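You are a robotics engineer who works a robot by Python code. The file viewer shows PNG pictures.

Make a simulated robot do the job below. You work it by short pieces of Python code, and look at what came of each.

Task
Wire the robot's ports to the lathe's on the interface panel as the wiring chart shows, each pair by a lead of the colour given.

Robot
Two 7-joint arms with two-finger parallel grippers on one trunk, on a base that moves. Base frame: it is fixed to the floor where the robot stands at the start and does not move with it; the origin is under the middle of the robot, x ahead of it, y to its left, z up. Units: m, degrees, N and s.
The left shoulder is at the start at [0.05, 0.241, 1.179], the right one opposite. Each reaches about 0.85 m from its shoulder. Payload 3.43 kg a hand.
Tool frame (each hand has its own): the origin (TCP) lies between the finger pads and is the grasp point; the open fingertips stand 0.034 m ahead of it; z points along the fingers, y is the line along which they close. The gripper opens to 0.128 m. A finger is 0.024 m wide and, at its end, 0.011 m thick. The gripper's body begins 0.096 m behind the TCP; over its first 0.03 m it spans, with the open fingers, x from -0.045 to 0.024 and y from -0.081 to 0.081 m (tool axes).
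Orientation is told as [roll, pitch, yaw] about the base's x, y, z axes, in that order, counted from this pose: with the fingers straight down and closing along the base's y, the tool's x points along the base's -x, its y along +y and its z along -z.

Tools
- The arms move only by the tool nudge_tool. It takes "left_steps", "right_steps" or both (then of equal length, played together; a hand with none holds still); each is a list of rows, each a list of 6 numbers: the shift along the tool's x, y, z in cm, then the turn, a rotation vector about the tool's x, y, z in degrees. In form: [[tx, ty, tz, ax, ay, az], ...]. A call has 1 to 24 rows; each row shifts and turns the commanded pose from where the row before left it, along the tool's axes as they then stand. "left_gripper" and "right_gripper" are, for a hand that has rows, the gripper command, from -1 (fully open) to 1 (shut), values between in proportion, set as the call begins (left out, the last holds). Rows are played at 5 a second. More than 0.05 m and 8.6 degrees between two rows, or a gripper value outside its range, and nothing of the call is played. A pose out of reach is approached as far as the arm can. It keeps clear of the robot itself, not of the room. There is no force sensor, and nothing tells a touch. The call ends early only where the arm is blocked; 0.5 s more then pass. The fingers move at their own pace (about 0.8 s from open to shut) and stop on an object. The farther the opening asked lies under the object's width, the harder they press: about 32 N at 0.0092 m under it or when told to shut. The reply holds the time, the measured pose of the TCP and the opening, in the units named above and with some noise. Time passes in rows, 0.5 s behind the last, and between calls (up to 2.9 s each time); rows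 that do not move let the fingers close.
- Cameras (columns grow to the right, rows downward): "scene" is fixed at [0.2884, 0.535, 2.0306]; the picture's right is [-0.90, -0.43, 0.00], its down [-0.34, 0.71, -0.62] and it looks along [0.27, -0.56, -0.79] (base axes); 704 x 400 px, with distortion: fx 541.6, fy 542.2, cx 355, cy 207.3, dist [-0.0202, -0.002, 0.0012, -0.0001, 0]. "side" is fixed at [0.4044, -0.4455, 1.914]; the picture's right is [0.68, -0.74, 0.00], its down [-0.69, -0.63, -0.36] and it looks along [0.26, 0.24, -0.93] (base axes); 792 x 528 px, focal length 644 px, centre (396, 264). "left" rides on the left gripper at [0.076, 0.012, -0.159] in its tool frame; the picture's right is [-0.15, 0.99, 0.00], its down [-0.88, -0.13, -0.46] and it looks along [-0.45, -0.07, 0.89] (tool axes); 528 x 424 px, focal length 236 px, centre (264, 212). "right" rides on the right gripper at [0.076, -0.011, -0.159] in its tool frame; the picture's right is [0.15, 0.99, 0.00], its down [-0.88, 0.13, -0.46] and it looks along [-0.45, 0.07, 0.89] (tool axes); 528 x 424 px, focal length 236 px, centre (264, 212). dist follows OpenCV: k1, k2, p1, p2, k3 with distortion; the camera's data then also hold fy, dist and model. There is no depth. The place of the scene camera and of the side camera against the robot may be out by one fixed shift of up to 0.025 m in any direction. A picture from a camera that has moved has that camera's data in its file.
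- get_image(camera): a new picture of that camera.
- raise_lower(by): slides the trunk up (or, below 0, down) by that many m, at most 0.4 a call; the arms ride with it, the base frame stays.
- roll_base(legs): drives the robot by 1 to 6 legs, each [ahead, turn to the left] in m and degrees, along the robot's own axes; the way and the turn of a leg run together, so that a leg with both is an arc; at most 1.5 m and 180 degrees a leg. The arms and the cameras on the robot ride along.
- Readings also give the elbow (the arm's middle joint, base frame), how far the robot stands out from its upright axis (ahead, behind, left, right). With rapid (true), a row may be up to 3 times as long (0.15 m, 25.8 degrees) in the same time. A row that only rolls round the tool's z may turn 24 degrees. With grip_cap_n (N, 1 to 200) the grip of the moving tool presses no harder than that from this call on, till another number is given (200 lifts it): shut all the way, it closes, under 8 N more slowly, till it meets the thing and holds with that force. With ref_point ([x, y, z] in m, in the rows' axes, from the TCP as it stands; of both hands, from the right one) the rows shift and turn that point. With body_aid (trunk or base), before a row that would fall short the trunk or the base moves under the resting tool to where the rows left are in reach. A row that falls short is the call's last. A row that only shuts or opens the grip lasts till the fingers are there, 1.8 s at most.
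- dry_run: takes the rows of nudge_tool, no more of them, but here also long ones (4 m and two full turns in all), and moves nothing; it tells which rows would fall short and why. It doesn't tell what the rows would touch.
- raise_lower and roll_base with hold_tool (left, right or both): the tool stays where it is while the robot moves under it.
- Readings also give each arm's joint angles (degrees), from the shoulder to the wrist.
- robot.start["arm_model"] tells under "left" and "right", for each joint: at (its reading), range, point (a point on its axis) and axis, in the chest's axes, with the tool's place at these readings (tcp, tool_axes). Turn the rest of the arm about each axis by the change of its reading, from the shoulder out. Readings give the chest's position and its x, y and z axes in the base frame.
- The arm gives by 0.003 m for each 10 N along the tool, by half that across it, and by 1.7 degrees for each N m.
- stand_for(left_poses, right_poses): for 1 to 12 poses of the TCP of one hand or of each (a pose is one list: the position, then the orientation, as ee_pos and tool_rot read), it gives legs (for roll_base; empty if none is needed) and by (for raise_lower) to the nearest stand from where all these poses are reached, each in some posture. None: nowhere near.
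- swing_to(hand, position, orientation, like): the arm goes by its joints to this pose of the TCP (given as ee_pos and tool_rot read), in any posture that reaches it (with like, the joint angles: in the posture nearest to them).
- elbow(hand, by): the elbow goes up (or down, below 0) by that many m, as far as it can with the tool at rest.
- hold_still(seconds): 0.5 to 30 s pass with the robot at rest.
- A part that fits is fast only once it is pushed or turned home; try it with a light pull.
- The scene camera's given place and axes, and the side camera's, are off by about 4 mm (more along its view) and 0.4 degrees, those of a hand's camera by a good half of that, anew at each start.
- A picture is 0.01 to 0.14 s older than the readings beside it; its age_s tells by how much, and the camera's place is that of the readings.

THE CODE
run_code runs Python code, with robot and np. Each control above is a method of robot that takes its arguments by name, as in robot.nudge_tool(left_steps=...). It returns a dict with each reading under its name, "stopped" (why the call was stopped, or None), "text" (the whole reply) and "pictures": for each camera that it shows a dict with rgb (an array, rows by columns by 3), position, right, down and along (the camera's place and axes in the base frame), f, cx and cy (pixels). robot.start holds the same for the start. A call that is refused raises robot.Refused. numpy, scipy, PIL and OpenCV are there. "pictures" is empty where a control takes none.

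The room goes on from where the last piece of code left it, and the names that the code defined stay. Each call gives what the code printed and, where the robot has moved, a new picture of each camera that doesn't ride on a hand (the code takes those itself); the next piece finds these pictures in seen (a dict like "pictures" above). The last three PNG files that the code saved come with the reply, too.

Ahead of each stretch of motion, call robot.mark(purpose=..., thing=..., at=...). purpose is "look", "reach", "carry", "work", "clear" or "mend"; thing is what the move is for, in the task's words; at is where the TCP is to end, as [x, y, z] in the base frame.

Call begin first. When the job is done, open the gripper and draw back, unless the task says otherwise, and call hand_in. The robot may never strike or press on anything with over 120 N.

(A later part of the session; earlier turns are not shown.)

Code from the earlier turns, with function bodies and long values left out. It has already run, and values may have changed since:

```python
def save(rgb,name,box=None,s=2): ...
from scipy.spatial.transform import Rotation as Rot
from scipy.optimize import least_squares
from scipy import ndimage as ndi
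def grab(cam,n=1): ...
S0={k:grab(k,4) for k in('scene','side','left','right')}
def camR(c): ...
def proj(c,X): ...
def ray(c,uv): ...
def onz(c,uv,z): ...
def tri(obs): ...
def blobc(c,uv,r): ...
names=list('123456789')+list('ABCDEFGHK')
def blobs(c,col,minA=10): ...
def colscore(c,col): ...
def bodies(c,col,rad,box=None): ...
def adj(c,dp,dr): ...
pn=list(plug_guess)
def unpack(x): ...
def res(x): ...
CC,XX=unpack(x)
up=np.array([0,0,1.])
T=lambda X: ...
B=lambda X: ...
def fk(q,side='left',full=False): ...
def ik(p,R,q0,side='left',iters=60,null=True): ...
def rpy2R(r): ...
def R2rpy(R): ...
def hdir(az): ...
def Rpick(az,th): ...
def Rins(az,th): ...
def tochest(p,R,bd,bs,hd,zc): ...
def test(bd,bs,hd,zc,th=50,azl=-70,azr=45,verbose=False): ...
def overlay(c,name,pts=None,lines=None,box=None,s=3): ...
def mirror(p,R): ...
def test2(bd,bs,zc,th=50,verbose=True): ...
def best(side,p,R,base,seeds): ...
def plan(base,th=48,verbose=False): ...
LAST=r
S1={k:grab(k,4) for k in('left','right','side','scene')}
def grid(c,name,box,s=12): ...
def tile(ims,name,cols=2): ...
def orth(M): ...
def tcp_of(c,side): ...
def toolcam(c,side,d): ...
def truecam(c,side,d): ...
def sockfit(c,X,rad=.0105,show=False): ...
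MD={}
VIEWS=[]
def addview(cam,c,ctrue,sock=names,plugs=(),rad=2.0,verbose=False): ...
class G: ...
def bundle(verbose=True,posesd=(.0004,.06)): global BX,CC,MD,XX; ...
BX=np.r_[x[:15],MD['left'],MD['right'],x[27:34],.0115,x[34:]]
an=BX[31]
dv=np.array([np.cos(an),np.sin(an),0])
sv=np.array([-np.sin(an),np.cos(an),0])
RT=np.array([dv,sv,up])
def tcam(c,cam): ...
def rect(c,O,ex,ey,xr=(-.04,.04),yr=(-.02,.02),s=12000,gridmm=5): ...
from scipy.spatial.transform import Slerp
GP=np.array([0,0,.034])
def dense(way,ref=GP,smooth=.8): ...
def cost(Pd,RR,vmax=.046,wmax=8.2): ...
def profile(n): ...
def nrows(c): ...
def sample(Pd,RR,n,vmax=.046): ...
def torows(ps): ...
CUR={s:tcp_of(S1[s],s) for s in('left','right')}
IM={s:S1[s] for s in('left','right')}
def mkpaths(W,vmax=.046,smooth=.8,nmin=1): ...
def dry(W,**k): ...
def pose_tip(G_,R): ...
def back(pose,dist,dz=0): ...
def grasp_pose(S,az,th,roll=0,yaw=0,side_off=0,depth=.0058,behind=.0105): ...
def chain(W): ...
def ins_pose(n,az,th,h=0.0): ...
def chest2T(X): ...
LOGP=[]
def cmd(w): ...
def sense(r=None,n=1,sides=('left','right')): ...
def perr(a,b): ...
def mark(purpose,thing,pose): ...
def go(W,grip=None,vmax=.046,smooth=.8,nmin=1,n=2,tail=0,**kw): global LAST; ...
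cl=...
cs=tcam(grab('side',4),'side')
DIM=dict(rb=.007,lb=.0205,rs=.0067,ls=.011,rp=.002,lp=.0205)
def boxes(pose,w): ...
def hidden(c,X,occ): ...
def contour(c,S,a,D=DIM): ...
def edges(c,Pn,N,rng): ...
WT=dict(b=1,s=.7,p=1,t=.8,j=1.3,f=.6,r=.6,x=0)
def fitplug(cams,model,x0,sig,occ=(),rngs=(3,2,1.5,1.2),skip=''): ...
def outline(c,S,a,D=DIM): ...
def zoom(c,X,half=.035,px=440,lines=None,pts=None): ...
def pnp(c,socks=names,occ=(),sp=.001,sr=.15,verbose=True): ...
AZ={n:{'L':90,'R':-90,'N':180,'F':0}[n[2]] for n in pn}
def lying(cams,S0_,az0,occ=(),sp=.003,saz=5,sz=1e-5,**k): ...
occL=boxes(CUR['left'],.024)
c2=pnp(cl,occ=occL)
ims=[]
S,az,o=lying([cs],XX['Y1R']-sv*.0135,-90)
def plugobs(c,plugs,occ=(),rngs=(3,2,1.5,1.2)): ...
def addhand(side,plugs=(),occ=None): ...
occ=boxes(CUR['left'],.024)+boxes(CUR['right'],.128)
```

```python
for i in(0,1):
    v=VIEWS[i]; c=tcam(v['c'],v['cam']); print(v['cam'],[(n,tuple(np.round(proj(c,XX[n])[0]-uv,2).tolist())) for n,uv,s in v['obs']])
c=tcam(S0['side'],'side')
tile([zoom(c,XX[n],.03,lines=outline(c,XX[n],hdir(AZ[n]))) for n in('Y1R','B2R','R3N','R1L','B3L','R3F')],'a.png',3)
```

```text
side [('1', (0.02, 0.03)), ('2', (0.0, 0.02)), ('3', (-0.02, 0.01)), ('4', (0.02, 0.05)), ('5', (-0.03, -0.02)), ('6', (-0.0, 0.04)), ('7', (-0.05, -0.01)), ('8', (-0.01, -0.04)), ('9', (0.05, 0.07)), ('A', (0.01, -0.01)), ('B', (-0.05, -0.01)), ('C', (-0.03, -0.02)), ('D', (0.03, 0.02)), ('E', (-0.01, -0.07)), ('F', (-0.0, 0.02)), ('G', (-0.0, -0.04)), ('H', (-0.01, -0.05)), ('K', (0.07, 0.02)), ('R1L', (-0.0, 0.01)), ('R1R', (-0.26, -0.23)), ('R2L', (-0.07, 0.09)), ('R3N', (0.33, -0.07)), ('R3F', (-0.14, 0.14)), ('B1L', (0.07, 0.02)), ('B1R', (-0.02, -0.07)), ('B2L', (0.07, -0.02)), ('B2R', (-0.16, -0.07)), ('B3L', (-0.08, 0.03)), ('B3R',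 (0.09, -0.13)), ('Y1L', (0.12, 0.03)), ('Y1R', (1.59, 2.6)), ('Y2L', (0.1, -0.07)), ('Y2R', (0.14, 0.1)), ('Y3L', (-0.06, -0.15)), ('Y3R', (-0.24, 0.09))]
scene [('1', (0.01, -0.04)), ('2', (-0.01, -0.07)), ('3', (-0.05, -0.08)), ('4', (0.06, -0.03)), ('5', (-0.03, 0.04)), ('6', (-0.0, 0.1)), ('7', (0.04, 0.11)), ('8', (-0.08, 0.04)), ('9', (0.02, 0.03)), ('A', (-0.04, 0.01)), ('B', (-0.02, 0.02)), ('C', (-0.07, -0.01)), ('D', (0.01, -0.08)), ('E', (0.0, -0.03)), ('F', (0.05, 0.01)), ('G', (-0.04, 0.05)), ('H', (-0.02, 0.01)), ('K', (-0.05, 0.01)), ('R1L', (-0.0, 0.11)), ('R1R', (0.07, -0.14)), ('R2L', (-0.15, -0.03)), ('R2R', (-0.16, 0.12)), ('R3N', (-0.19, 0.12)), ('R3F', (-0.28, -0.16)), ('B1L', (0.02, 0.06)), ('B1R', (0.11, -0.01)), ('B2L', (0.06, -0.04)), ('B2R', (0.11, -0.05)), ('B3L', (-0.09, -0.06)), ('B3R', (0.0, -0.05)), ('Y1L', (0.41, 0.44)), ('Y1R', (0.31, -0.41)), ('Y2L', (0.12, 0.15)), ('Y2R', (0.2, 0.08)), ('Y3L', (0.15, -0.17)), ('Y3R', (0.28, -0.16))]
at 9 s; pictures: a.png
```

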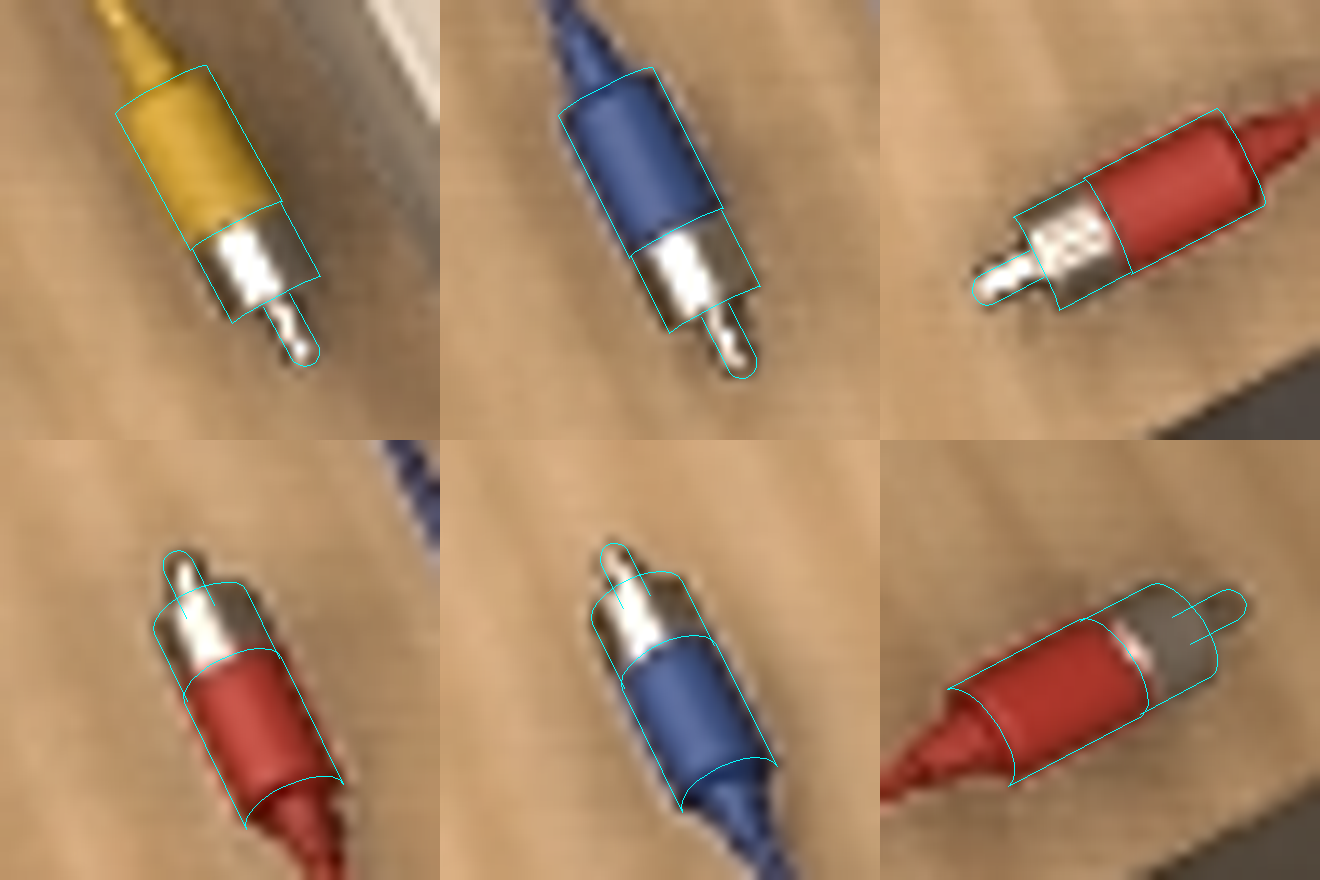

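```python
v=VIEWS[0]; v['obs']=[o for o in v['obs'] if o[0] in names]+plugobs(tcam(v['c'],'side'),[n for n in pn if n!='R2R'],rngs=(1.5,1.2,1.2))
bundle(posesd=(.0009,.12))
def reframe():
    global an,dv,sv,RT,ZP,ZS,ZT,DF
    an=BX[31]; dv=np.array([np.cos(an),np.sin(an),0]); sv=np.array([-np.sin(an),np.cos(an),0]); RT=np.array([dv,sv,up]); ZP=BX[27]; ZS=BX[28]; ZT=ZP-.007
    DF=T(onz(CC['side'],(250+860/3-.5,70+1019/3-.5),ZS))[0]
reframe(); print(DF,T(XX['Y1R']))
CAM={}; OPEN={'left':.024,'right':.128}; FIX={}
def cam2tcp(c,side):
    t=toolcam(IM[side],side,MD[side]); R=camR(c).T@camR(t); return c['position']-R@t['position'],R
def occs(): return boxes(CUR['left'],OPEN['left'])+boxes(CUR['right'],OPEN['right'])
def locate(sides=('left','right'),verbose=True):
    for s in sides:
        CAM[s]=pnp(tcam(IM[s],s),[n for n in names if n not in FIX],occs(),verbose=verbose); CUR[s]=cam2tcp(CAM[s],s)
def handpts(w):
    Pn=[]
    for sg in(-1,1):
        for z0,z1,t in((-.010,.034,.011),(-.096,-.010,.016)):
            for x_ in(-.012,.012):
                for y_ in(w/2,w/2+t): Pn+=[(x_,sg*y_,z_) for z_ in np.linspace(z0,z1,23)]
    nf=len(Pn)
    for x_ in(-.045,-.01,.024):
        for z_ in(-.096,-.126,-.16): Pn+=[(x_,y_,z_) for y_ in np.linspace(-.078,.078,14)]
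    for x_ in(.06,.085,.11):
        for z_ in(-.145,-.19): Pn+=[(x_,y_,z_) for y_ in(-.03,0,.03)]
    return np.array(Pn),nf
def boxd(X,lo,hi):
    d=np.maximum(np.array(lo)-X,X-np.array(hi)); return np.linalg.norm(np.maximum(d,0),axis=1)+np.minimum(d.max(1),0)
def clear(side,way,w,skip=(),start=None,smooth=.8):
    Pd,RR=dense([start or CUR[side]]+list(way),smooth=smooth); H,nf=handpts(w); o={}
    for i in list(range(0,400,8))+[399]:
        X=T(Pd[i]+RR[i].apply(H)); ds={'table':X[:,2]-ZT,'panel':boxd(X,(DF,-.232,.5),(DF+.157,.364,ZS))}
        ds['chart']=np.where((X[:,1]>-.15)&(X[:,1]<.28),np.where(X[:,2]<.94,.962-X[:,0],(.962-X[:,0])*.866+(X[:,2]-.94)*.5),1)
        for n in FIX:
            if n in skip: continue
            t=T(XX[n]); ds['plug'+n]=np.hypot(np.maximum(np.hypot(X[:,0]-t[0],X[:,1]-t[1])-.007,0),np.maximum(X[:,2]-ZS-.042,0))
        for k,d in ds.items():
            j=d.argmin()
            if k not in o or d[j]<o[k][0]: o[k]=(d[j],i,'finger' if j<nf else 'body')
    print('clear mm',{k:(round(v[0]*1e3,1),v[1],v[2]) for k,v in o.items() if v[0]<.02})
locate()
S,az,o=lying([CAM['left']],XX['Y1R'],-90,occs()); print(T(S),az,o['n'],o['inl'])
g=grasp_pose(S,az,45,roll=4,yaw=5.5,side_off=-.0032,depth=.0048)
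way=[back(g,.018,.03),back(g,.004,.008),g]
clear('left',way,.024,smooth=.15); clear('left',[g],.024,start=way[1]); clear('left',[g],.014,start=g)
Sl=g[1].T@(S-g[0]); print('plug in tool',Sl,g[1].T@hdir(az))
```

```text
left [-2.3082  3.7037 -1.4549] [-0.1245 -0.1289  0.0367] sd [0.4804 0.4166 0.4898] [0.0954 0.1248 0.0885]
right [ 1.0482 -2.9598 -0.9025] [ 0.0749 -0.0403  0.0445] sd [0.4377 0.4193 0.5226] [0.0926 0.1083 0.091 ]
zp zs x0 y0 an pit gap fw [ 0.8459  0.8832  0.7936 -0.2807 -0.3715  0.0558  0.0639  0.0115] -21.28693270660495 sd mm [1.0601 1.004  0.8869 0.6974 1.5453 0.1193 0.1721 0.1273] T5 [0.8413 0.0259 0.8832]
0 side 35 0.42 [0. 0. 0.] [0. 0. 0.]
1 scene 36 0.67 [0. 0. 0.] [0. 0. 0.]
2 left 3 0.28 [ 0.52 -0.22 -0.13] [ 0.03 -0.08 -0.01]
3 right 8 0.63 [-0.36 -0.79  0.56] [ 0.01 -0.    0.03]
4 left 22 0.42 [0.14 0.38 0.39] [0.02 0.   0.01]
5 right 16 0.35 [-0.19  1.03 -0.12] [-0.02  0.04 -0.01]
6 left 9 0.52 [ 0.24  0.39 -0.11] [-0.01 -0.08 -0.05]
7 right 17 0.35 [-0.3  -0.78 -0.54] [-0.06  0.    0.04]
0.7937833565985698 [ 0.7721 -0.1826  0.8459]
pnp 89HK shift [0.18 0.56 0.16] [-0.03  0.01  0.02] rms 0.37
pnp 789EFGHK shift [ 0.03 -0.85 -0.26] [-0.06  0.01  0.02] rms 0.3
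[ 0.7719 -0.1829  0.8459] -89.2742035017627 44 40
clear mm {'table': (np.float64(0.3), 399, 'finger'), 'panel': (np.float64(1.4), 399, 'finger')}
clear mm {'table': (np.float64(0.3), 399, 'finger'), 'panel': (np.float64(1.4), 399, 'finger')}
clear mm {'table': (np.float64(0.6), 0, 'finger'), 'panel': (np.float64(6.4), 0, 'finger')}
plug in tool [-0.0006 -0.0022  0.0383] [0.7086 0.0956 0.6991]
at 9 s; pictures: none, as the robot has not moved
```

```python
g=grasp_pose(S,az,45,roll=4,yaw=5.5,side_off=-.0032,depth=.0046)
way=[back(g,.018,.03),back(g,.004,.008),g]
mark('reach','yellow lead',g)
r=go({'left':way},vmax=.015,smooth=.15,n=3); locate(); print('vis err',perr(CUR['left'],g))
S2,az2,o=lying([CAM['left']],S,az,occs()); print(T(S2),az2,o['n'],o['inl'])
def fing(side,w=None):
    p,R=CUR[side]; w=w or OPEN[side]
    return [[p+R@np.array([a,sg*w/2,b]) for a,b in((-.0115,-.01),(-.0115,.034),(.0115,.034),(.0115,-.01))] for sg in(-1,1)]
tile([zoom(CAM[s],S2,.04,660,lines=outline(CAM[s],S2,hdir(az2))+fing('left')) for s in('left','right')],'a.png')
```

```text
left rows 6 t 10.2 err mm [-0.5 -2.5  0.8] deg [ 0.06 -0.34  0.13] open 0.0238 q [  80.    0. -103.   72.  -86.   30.  -18.]
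["left joints allow a turn about the tool's z of: [150.0, -270.0]"]
pnp 89HK shift [ 0.63  2.05 -0.06] [ 0.04  0.06 -0.05] rms 0.42
pnp 4789CDEFGHK shift [ 0.   -0.84 -0.14] [-0.06  0.02  0.02] rms 0.28
vis err (array([-0.0667, -0.3609,  0.6981]), array([ 0.1038, -0.2757,  0.0835]))
[ 0.772  -0.1829  0.8459] -87.61990826567916 43 38
at 10 s; pictures: scene, side, a.png
```

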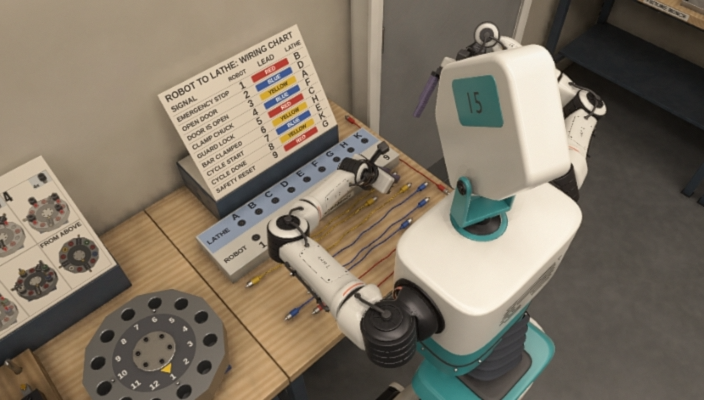

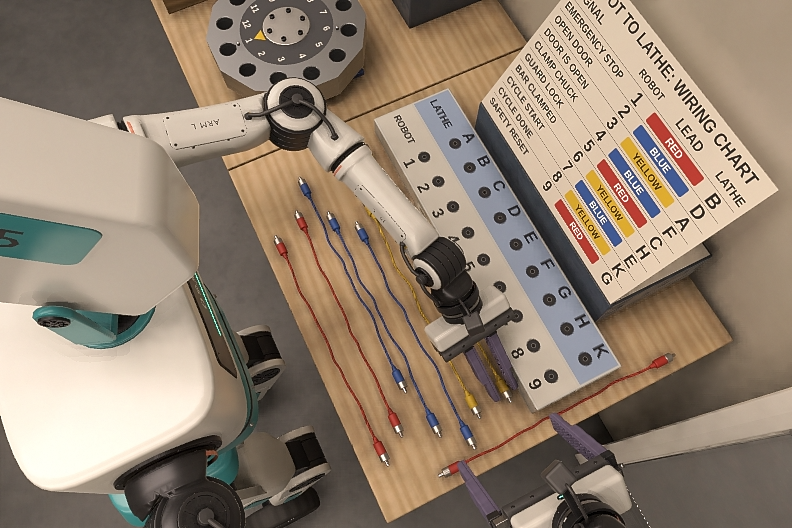

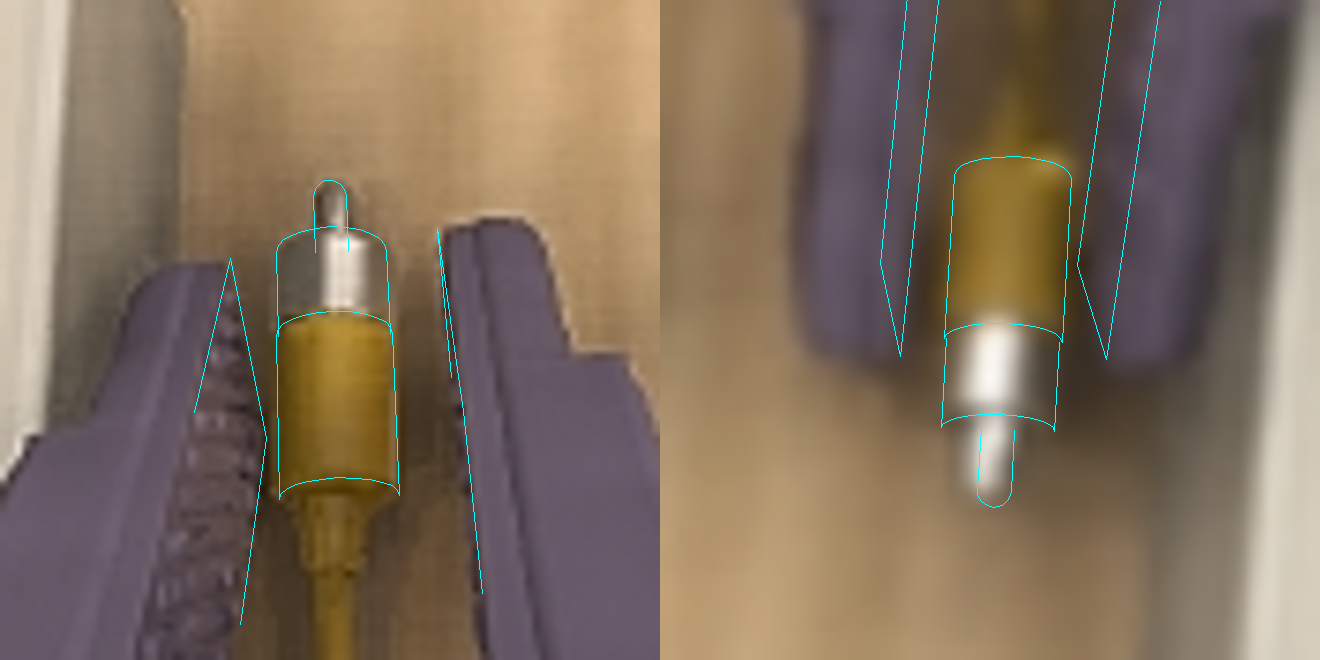

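```python
def grip(side,w,n=3,rows=1,**kw):
    global LAST
    r=robot.nudge_tool(**{side+'_steps':[[0.]*6]*rows,side+'_gripper':cmd(w)},**kw); LAST=r
    sense(r,n); OPEN[side]=r[side+'_opening']; print('t',r['clock'],'open',r[side+'_opening'],r['stopped']); return r
HELD={}
def held(side,cams,sig=(.001,.0006,.001,2,2),show=None,**k):
    """refits the plug in the hand; x: shift along the plug, along y, across; pitch, yaw"""
    p,R=CUR[side]; S_,a_=HELD[side]; ey=np.array([0,1.,0]); e3=np.cross(a_,ey); e3/=np.linalg.norm(e3)
    def loc(x):
        a=Rot.from_rotvec(np.radians(x[3]*ey+x[4]*e3)).apply(a_); return S_-a_*.0105+x[0]*a_+x[1]*ey+x[2]*e3+a*.0105,a
    def md(x):
        s,a=loc(x); return p+R@s,R@a
    x,o=fitplug(cams,md,np.zeros(5),sig,occs(),**k); HELD[side]=loc(x); S,a=md(x)
    print('held: change',np.round(x*[1e3,1e3,1e3,1,1],2),'sd',np.round(o['sd']*[1e3,1e3,1e3,1,1],2),'n',o['n'],o['inl'],'S',HELD[side][0],'pitch',round(np.degrees(np.arctan2(HELD[side][1][2],HELD[side][1][0])),1),'ay',round(HELD[side][1][1],3))
    if show: tile([zoom(c,S,.04,1320//max(2,len(cams)),lines=outline(c,S,a)) for c in cams],show,len(cams))
    return S,a
def grabbed(side,S,az):
    p,R=CUR[side]; a=R.T@hdir(az); C=R.T@(S-hdir(az)*.0105-p); C[1]=0; a[1]=0; a/=np.linalg.norm(a); HELD[side]=(C+a*.0105,a)
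mark('reach','yellow lead',g)
grip('left',0); locate(); print('vis err',perr(CUR['left'],g))
grabbed('left',S2,az); print(HELD)
CAM['side']=tcam(grab('side',3),'side')
S3,a3=held('left',[CAM['left'],CAM['right'],CAM['side']],show='a.png'); print(T(S3),T(a3))
```

```text
t 10.9 open 0.0132 None
pnp 89HK shift [ 0.69  2.05 -0.03] [ 0.04  0.07 -0.05] rms 0.44
pnp 4789CDEFGHK shift [-0.02 -0.82 -0.09] [-0.07  0.02  0.03] rms 0.29
vis err (array([-0.1547, -0.2869,  0.7204]), array([ 0.1088, -0.2714,  0.0769]))
{'left': (array([-0.0013,  0.    ,  0.0389]), array([0.7132, 0.    , 0.701 ]))}
held: change [-0.88  0.06 -0.78 -0.51 -1.58] sd [0.14 0.17 0.36 1.09 0.51] n 88 69 S [-0.0014 -0.0002  0.0378] pitch 45.0 ay -0.028
[ 0.7699 -0.1823  0.8464] [ 0.1372 -0.9905  0.0004]
at 11 s; pictures: scene, side, a.png
```

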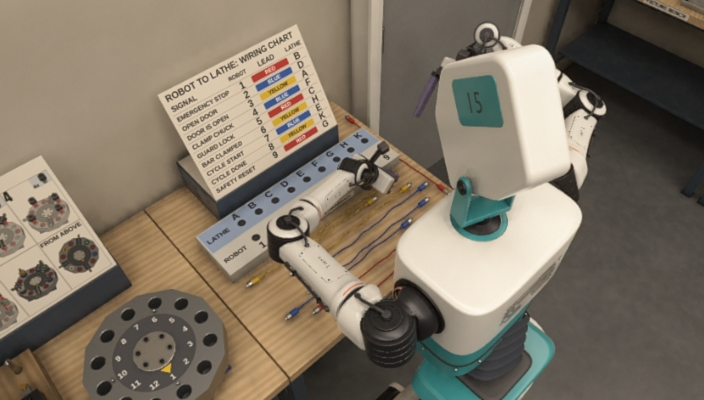

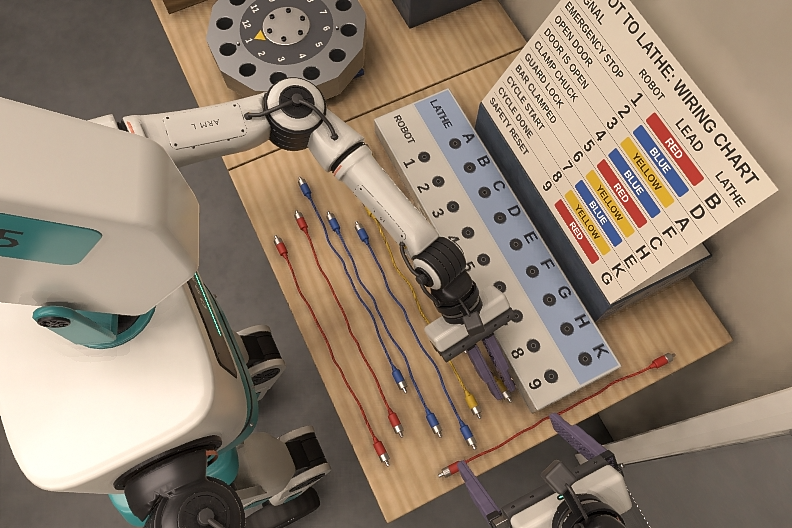

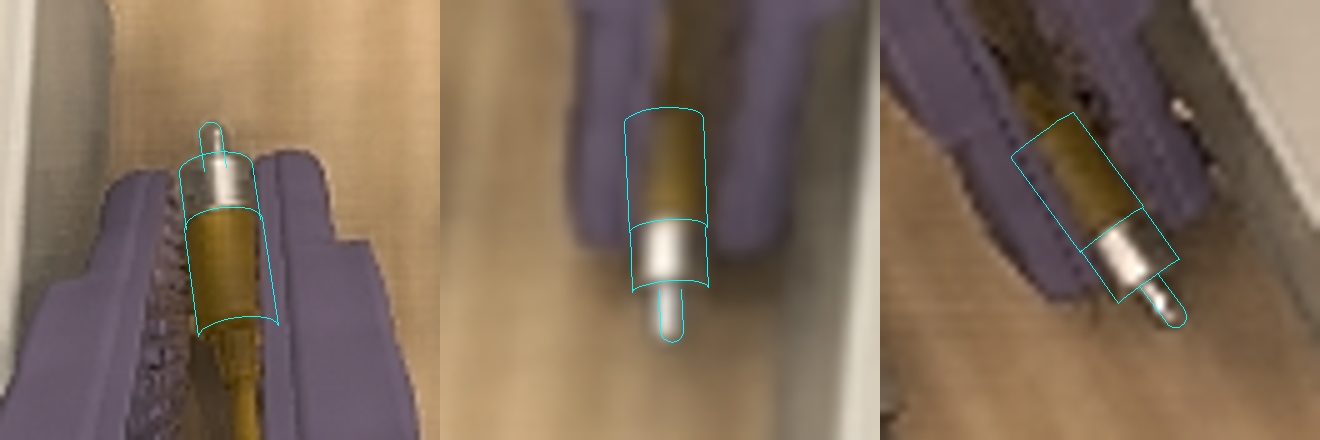

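```python
def upright(side,X,az,h=0.):
    """pose that holds the plug upright with its pin's tip h above X"""
    S_,a_=HELD[side]; R=Rins(az,np.degrees(np.arctan2(a_[2],a_[0]))); v=np.cross(R@a_,-up); R=Rot.from_rotvec(v).as_matrix()@R
    return (X+up*h-R@(S_+a_*DIM['lp']),R)
def mid(Ra,Rb,f): return Slerp([0,1],Rot.from_matrix(np.array([Ra,Rb])))(f).as_matrix()
def tipof(pose): return pose[0]+pose[1]@GP
def tippath(side,way,smooth=.8):
    Pd,RR=dense([CUR[side]]+list(way),smooth=smooth); S_,a_=HELD[side]; X=T(Pd+RR.apply(S_+a_*DIM['lp']))
    d=boxd(X,(DF,-.232,.5),(DF+.157,.364,ZS)); print('pin to panel',round(d.min()*1e3,1),d.argmin(),'pin over table',round((X[:,2].min()-ZT)*1e3,1))
HELD['left']=(np.array([-.0013,0,.0383]),np.array([.7102,0,.7040]))
H=upright('left',XX['6'],-20,.012); Ra=CUR['left'][1]; G0=T(tipof(CUR['left'])); G1=T(tipof(H))
way=[pose_tip(B(G0+[-.004,.012,.03]),mid(Ra,H[1],.03)),pose_tip(B([.775,-.10,.935]),mid(Ra,H[1],.45)),pose_tip(B(G1+[-.015,0,.025]),mid(Ra,H[1],.92)),H]
clear('left',way,.014); tippath('left',way); r=dry({'left':way})
if 'every row' in r['text']:
    mark('carry','yellow lead to robot port 6',H)
    r=go({'left':way},n=4); locate(); print('vis err',perr(CUR['left'],H))
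    CAM['side']=tcam(grab('side',3),'side')
    S3,a3=held('left',[CAM['left'],CAM['right'],CAM['side']],sig=(.001,.0004,.001,3,.8),show='a.png'); print(T(S3+a3*DIM['lp']-XX['6']),T(a3))
    overlay(CAM['left'],'b.png',None,None,(60,20,480,290),3.2); overlay(CAM['right'],'c.png',None,None,(100,0,440,240),4)
```

```text
clear mm {'table': (np.float64(1.4), 0, 'finger'), 'panel': (np.float64(6.4), 0, 'finger')}
pin to panel 12.0 399 pin over table 7.3
rows 18 every row is in reach
left rows 18 t 15.1 err mm [ 0.2 -2.6 -1. ] deg [ 0.11 -0.14 -0.1 ] open 0.0132 q [ 111.   -0. -126.   99. -130.   49.  -75.]
["left joints allow a turn about the tool's z of: [70.0, -300.0]"]
pnp 3456789CDEHK shift [-2.11  1.51 -0.57] [ 0.08 -0.01  0.12] rms 0.58
pnp 6789CDEFGHK shift [-0.01  0.65 -0.42] [0.02 0.05 0.04] rms 0.28
vis err (array([-1.7563, -0.6824, -1.6863]), array([ 0.1892, -0.1478,  0.0207]))
held: change [-0.48 -0.52  0.   -0.23 -0.3 ] sd [0.15 0.2  0.2  0.87 0.55] n 60 53 S [-0.0017 -0.0006  0.038 ] pitch 45.0 ay -0.005
[-0.0017 -0.0012  0.0108] [ 0.0046 -0.003  -1.    ]
at 15 s; pictures: scene, side, a.png, b.png, c.png
```

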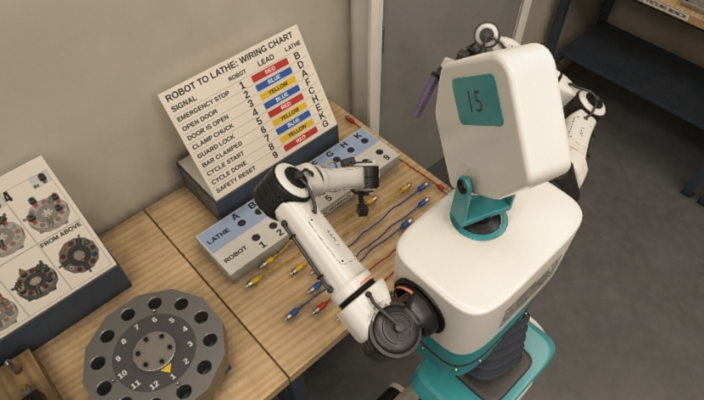

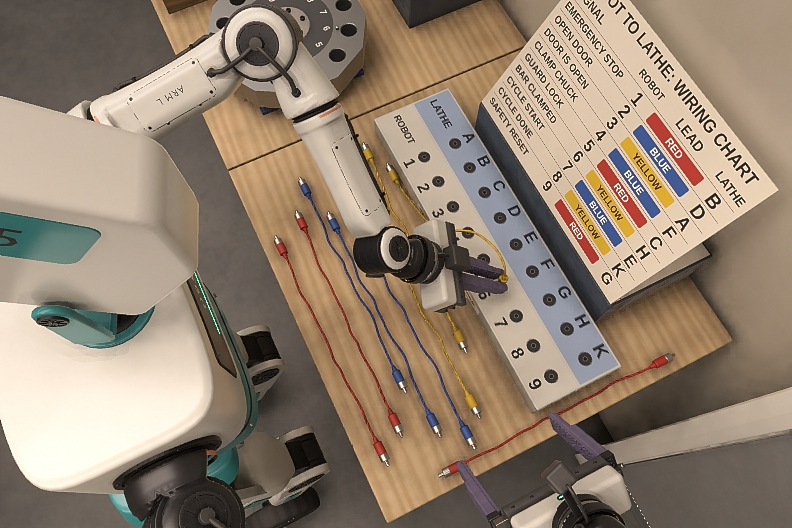

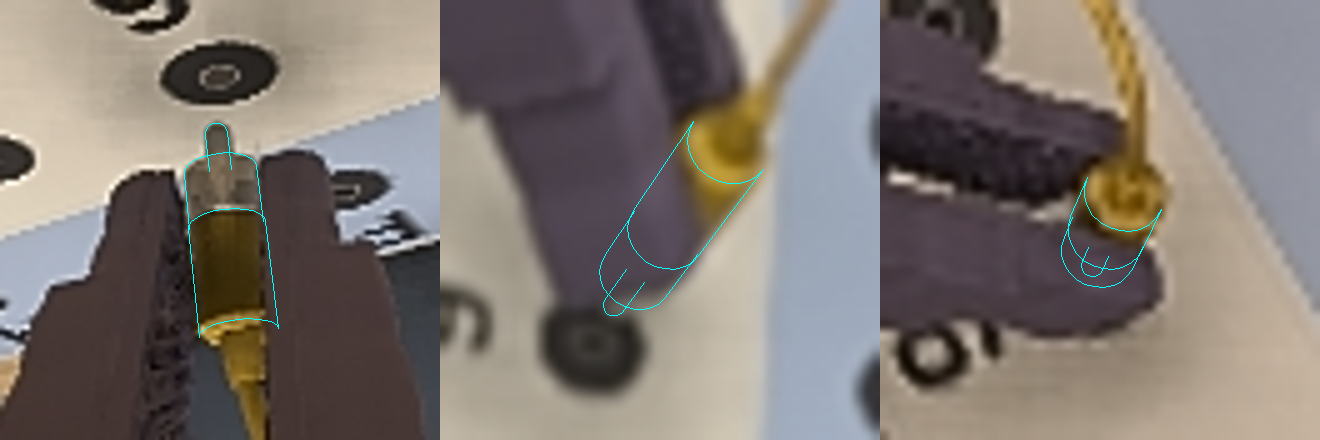

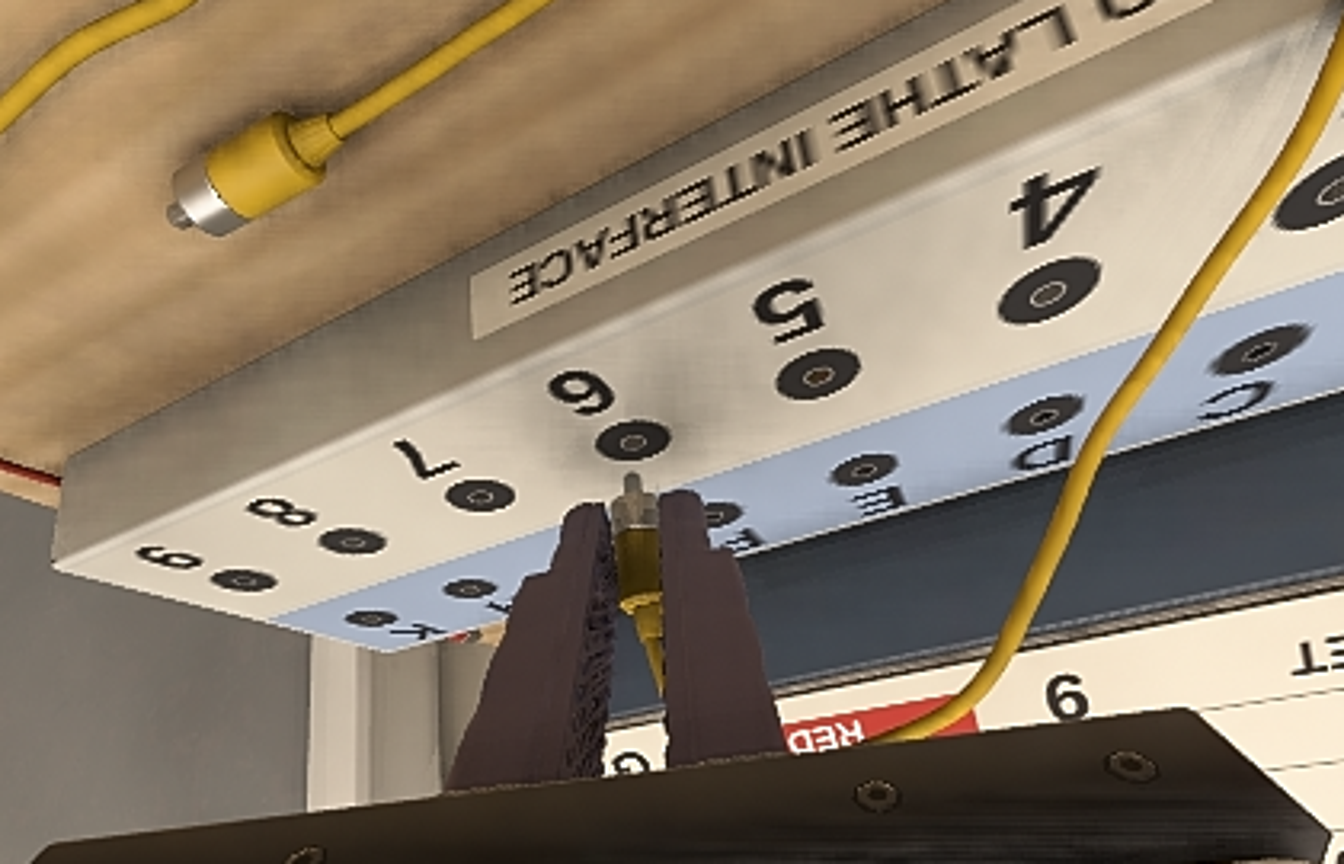

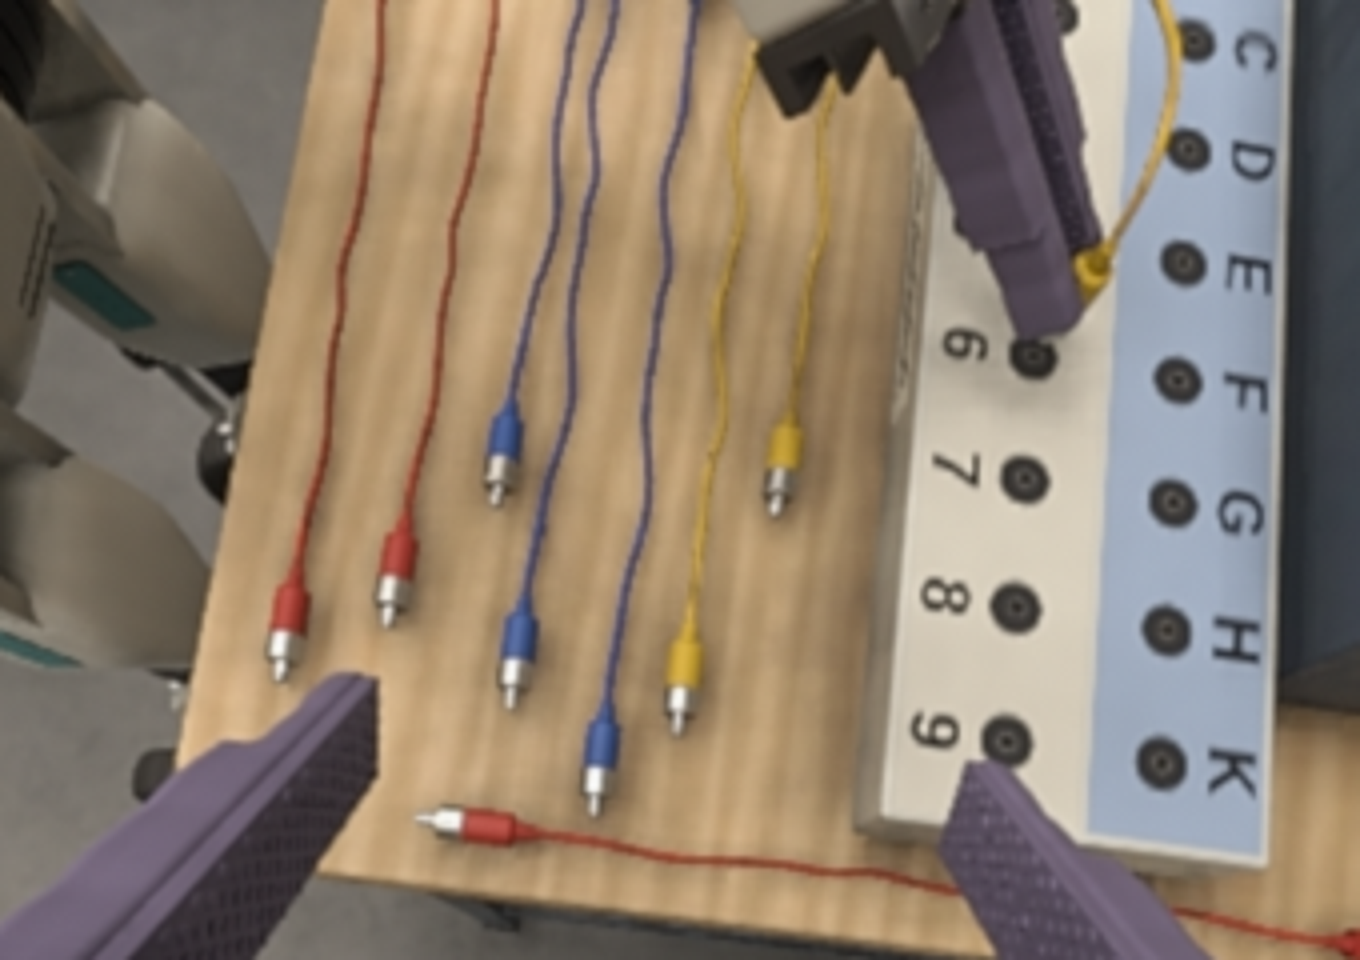

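```python
def rebundle(sides,verbose=True):
    keep={s:(CAM[s],HELD.get(s)) for s in('left','right')}; old={s:CUR[s] for s in CUR}
    for s in sides: VIEWS.append(dict(cam=s,c={k:v for k,v in IM[s].items() if k not in('f32','sp')},obs=[o for o in CAM[s]['obs'] if o[2]<.2]))
    oldtc={s:toolcam(IM[s],s,MD[s]) for s in MD}
    bundle(verbose,posesd=(.0009,.12)); reframe()
    for s in HELD:   # keep the plug where this camera saw it
        t0=oldtc[s]; t1=toolcam(IM[s],s,MD[s]); Q=camR(t1).T@camR(t0); HELD[s]=(t1['position']+Q@(HELD[s][0]-t0['position']),Q@HELD[s][1])
    locate(); CAM['side']=tcam(CAM['side'],'side')
rebundle(['left'])
S3,a3=held('left',[CAM['left'],CAM['right'],CAM['side']],sig=(.0005,.0004,.0005,1,.6)); print(T(S3+a3*DIM['lp']-XX['6']),T(a3))
def shifted(side,X,h):
    """present orientation, pin's tip at h above X"""
    p,R=CUR[side]; S_,a_=HELD[side]; return (X+up*h-R@(S_+a_*DIM['lp']),R)
way=[shifted('left',XX['6'],.004),shifted('left',XX['6'],-.004)]
mark('work','yellow lead into robot port 6',shifted('left',XX['6'],-.0095))
r=go({'left':way},vmax=.005,smooth=.3,n=3); locate(); print('vis err',perr(CUR['left'],way[-1]))
CAM['side']=tcam(grab('side',3),'side')
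S3,a3=held('left',[CAM['left'],CAM['right'],CAM['side']],sig=(.001,.0004,.001,2,.8),show='a.png',skip='pt'); print(T(S3+a3*DIM['lp']-XX['6']),T(a3))
zoom(CAM['left'],XX['6'],.025,900).save('b.png')
```

```text
left [-2.1019  3.5732 -1.6093] [-0.1701 -0.1643  0.0558] sd [0.3971 0.3672 0.4845] [0.0769 0.0991 0.0823]
right [ 1.0948 -2.9379 -0.9676] [ 0.0689 -0.0463  0.079 ] sd [0.4342 0.4192 0.5118] [0.0922 0.1077 0.0878]
zp zs x0 y0 an pit gap fw [ 0.8462  0.8835  0.7938 -0.2811 -0.3724  0.0558  0.0638  0.0115] -21.339396874062107 sd mm [0.8876 0.8035 0.7818 0.6568 1.3806 0.1084 0.1575 0.1278] T5 [0.8417 0.0262 0.8835]
0 side 35 0.42 [0. 0. 0.] [0. 0. 0.]
1 scene 36 0.66 [0. 0. 0.] [0. 0. 0.]
2 left 3 0.33 [ 0.63 -0.37 -0.11] [ 0.   -0.1  -0.02]
3 right 8 0.62 [-0.22 -0.89  0.6 ] [ 0.   -0.02  0.02]
4 left 22 0.43 [0.4  0.16 0.33] [-0.01  0.01 -0.01]
5 right 16 0.35 [-0.13  0.85 -0.02] [-0.02  0.03 -0.03]
6 left 9 0.54 [ 0.32  0.05 -0.07] [-0.03 -0.09 -0.05]
7 right 17 0.35 [-0.23 -0.98 -0.37] [-0.06 -0.02  0.02]
8 left 10 0.62 [-0.82  1.77 -0.28] [0.05 0.   0.05]
pnp 3456789CDEHK shift [-1.41  1.33 -0.27] [0.05 0.02 0.06] rms 0.57
pnp 6789CDEFGHK shift [ 0.1   0.49 -0.29] [0.03 0.03 0.02] rms 0.28
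held: change [-0.05 -0.08 -0.04 -0.07  0.04] sd [0.15 0.19 0.19 0.69 0.45] n 56 50 S [-0.0016 -0.0006  0.0377] pitch 45.1 ay -0.004
[-0.0017 -0.0013  0.0109] [ 0.0063 -0.0028 -1.    ]
left rows 5 t 16.7 err mm [ 0.1 -1.3  1.7] deg [-0.12 -0.16  0.02] open 0.0132 q [ 109.   -0. -127.   99. -132.   49.  -74.]
["left joints allow a turn about the tool's z of: [60.0, -300.0]"]
pnp 3456789CDEHK shift [-0.47  0.81  0.  ] [ 0.07 -0.05  0.04] rms 0.38
pnp 789CDEFGHK shift [ 0.15  0.52 -0.3 ] [0.03 0.03 0.02] rms 0.26
vis err (array([-0.2201, -0.2607,  1.7427]), array([-0.046 , -0.2105,  0.0635]))
held: change [ 0.02 -0.13 -0.25  0.08  0.03] sd [0.19 0.26 0.24 1.39 0.74] n 44 40 S [-0.0014 -0.0008  0.0376] pitch 45.0 ay -0.003
[-0.0004 -0.0003 -0.0022] [ 0.0089 -0.0026 -1.    ]
at 17 s; pictures: scene, side, a.png, b.png
```

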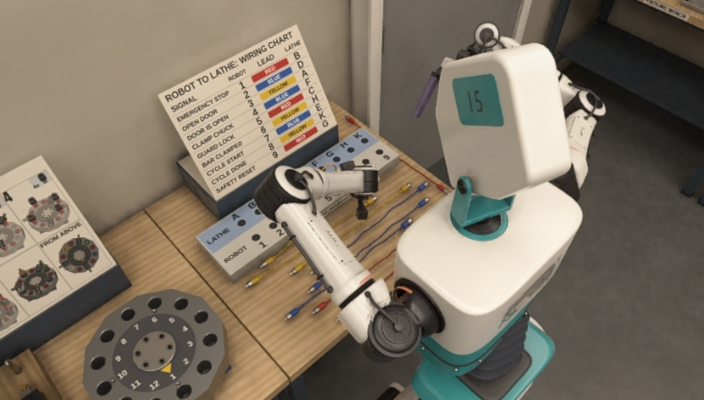

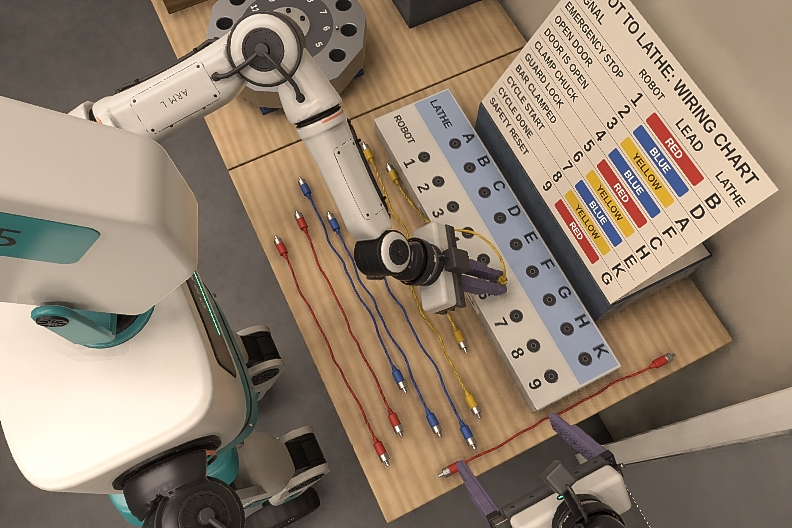

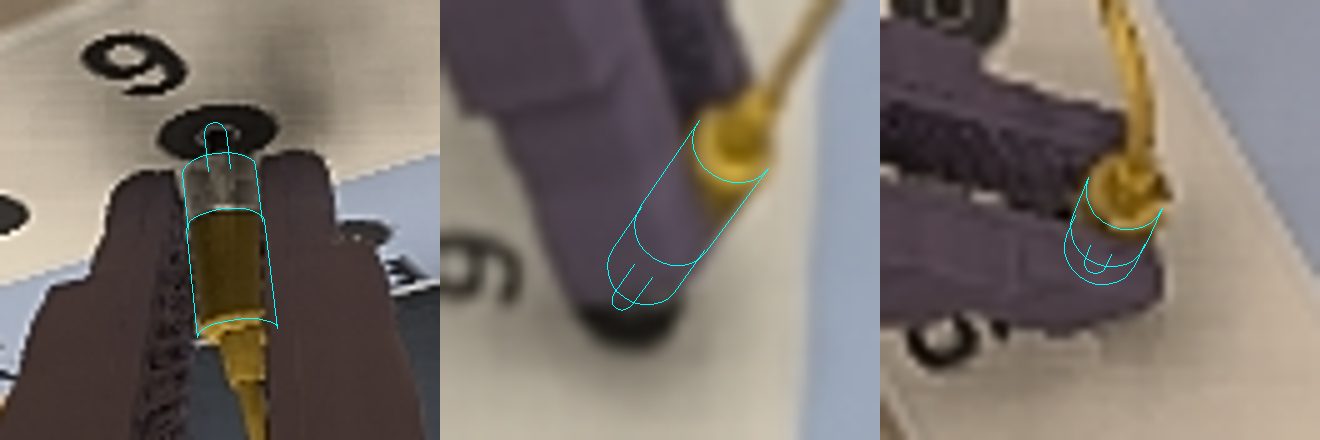

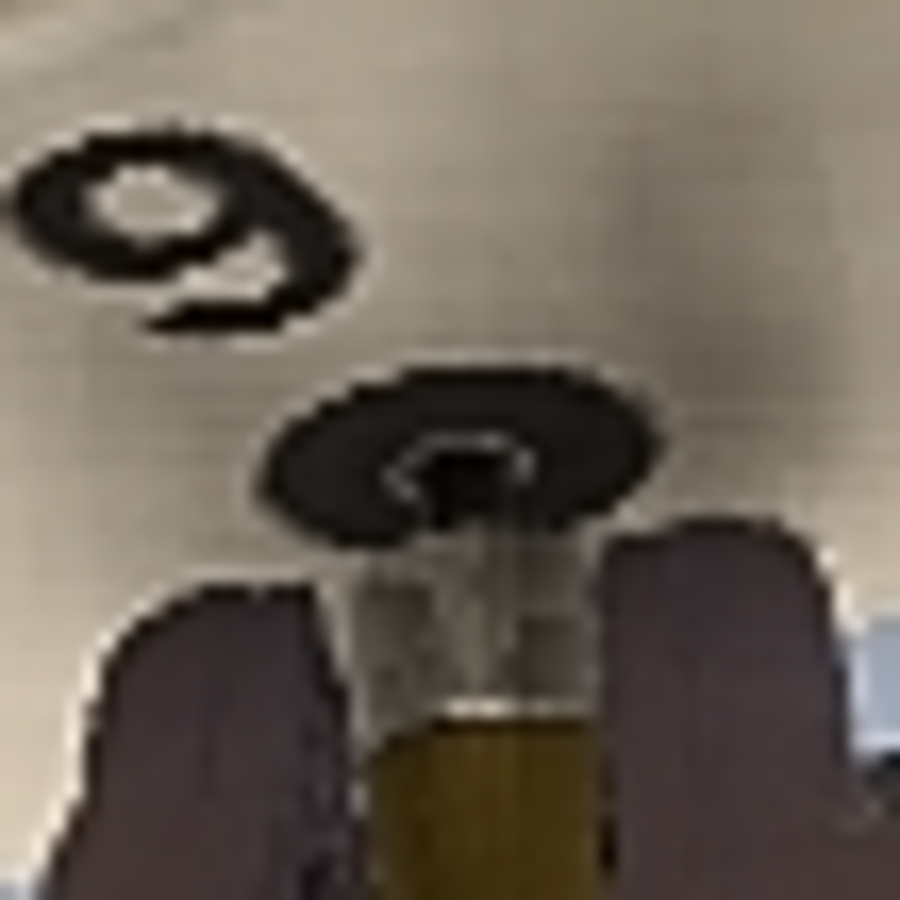

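```python
def rel(side,dx): return (CUR[side][0]+dx,CUR[side][1])
def state(side,n,show=None,skip='ptf',sig=(.0015,.0004,.001,2,.8)):
    locate(verbose=False); CAM['side']=tcam(grab('side',2),'side'); other='left' if side=='right' else 'right'
    S,a=held(side,[CAM[side],CAM[other],CAM['side']],sig=sig,show=show,skip=skip); t=S+a*DIM['lp']-XX[n]
    print('pin tip - port',n,np.round(T(t)*1e3,2),'axis',np.round(T(a),3)); return t
p0=CUR['left'][0].copy()
r=go({'left':[rel('left',-up*.0085)]},vmax=.004,n=3); t=state('left','6','a.png'); print('hand moved',T(CUR['left'][0]-p0)*1e3)
zoom(CAM['left'],XX['6'],.025,900).save('b.png')
```

```text
left rows 4 t 17.9 err mm [ 0.9 -2.   6.3] deg [-0.11 -0.59  0.01] open 0.0132 q [ 109.   -0. -127.   99. -134.   50.  -73.]
["left joints allow a turn about the tool's z of: [60.0, -300.0]"]
held: change [-0.12  0.13 -0.21  1.84  0.31] sd [0.18 0.24 0.23 1.51 0.71] n 39 38 S [-0.0011 -0.0006  0.0371] pitch 43.2 ay 0.002
pin tip - port 6 [-1.36  0.38 -5.13] axis [-0.01   0.011 -1.   ]
hand moved [-0.385   0.0763 -3.3372]
at 18 s; pictures: scene, side, a.png, b.png
```

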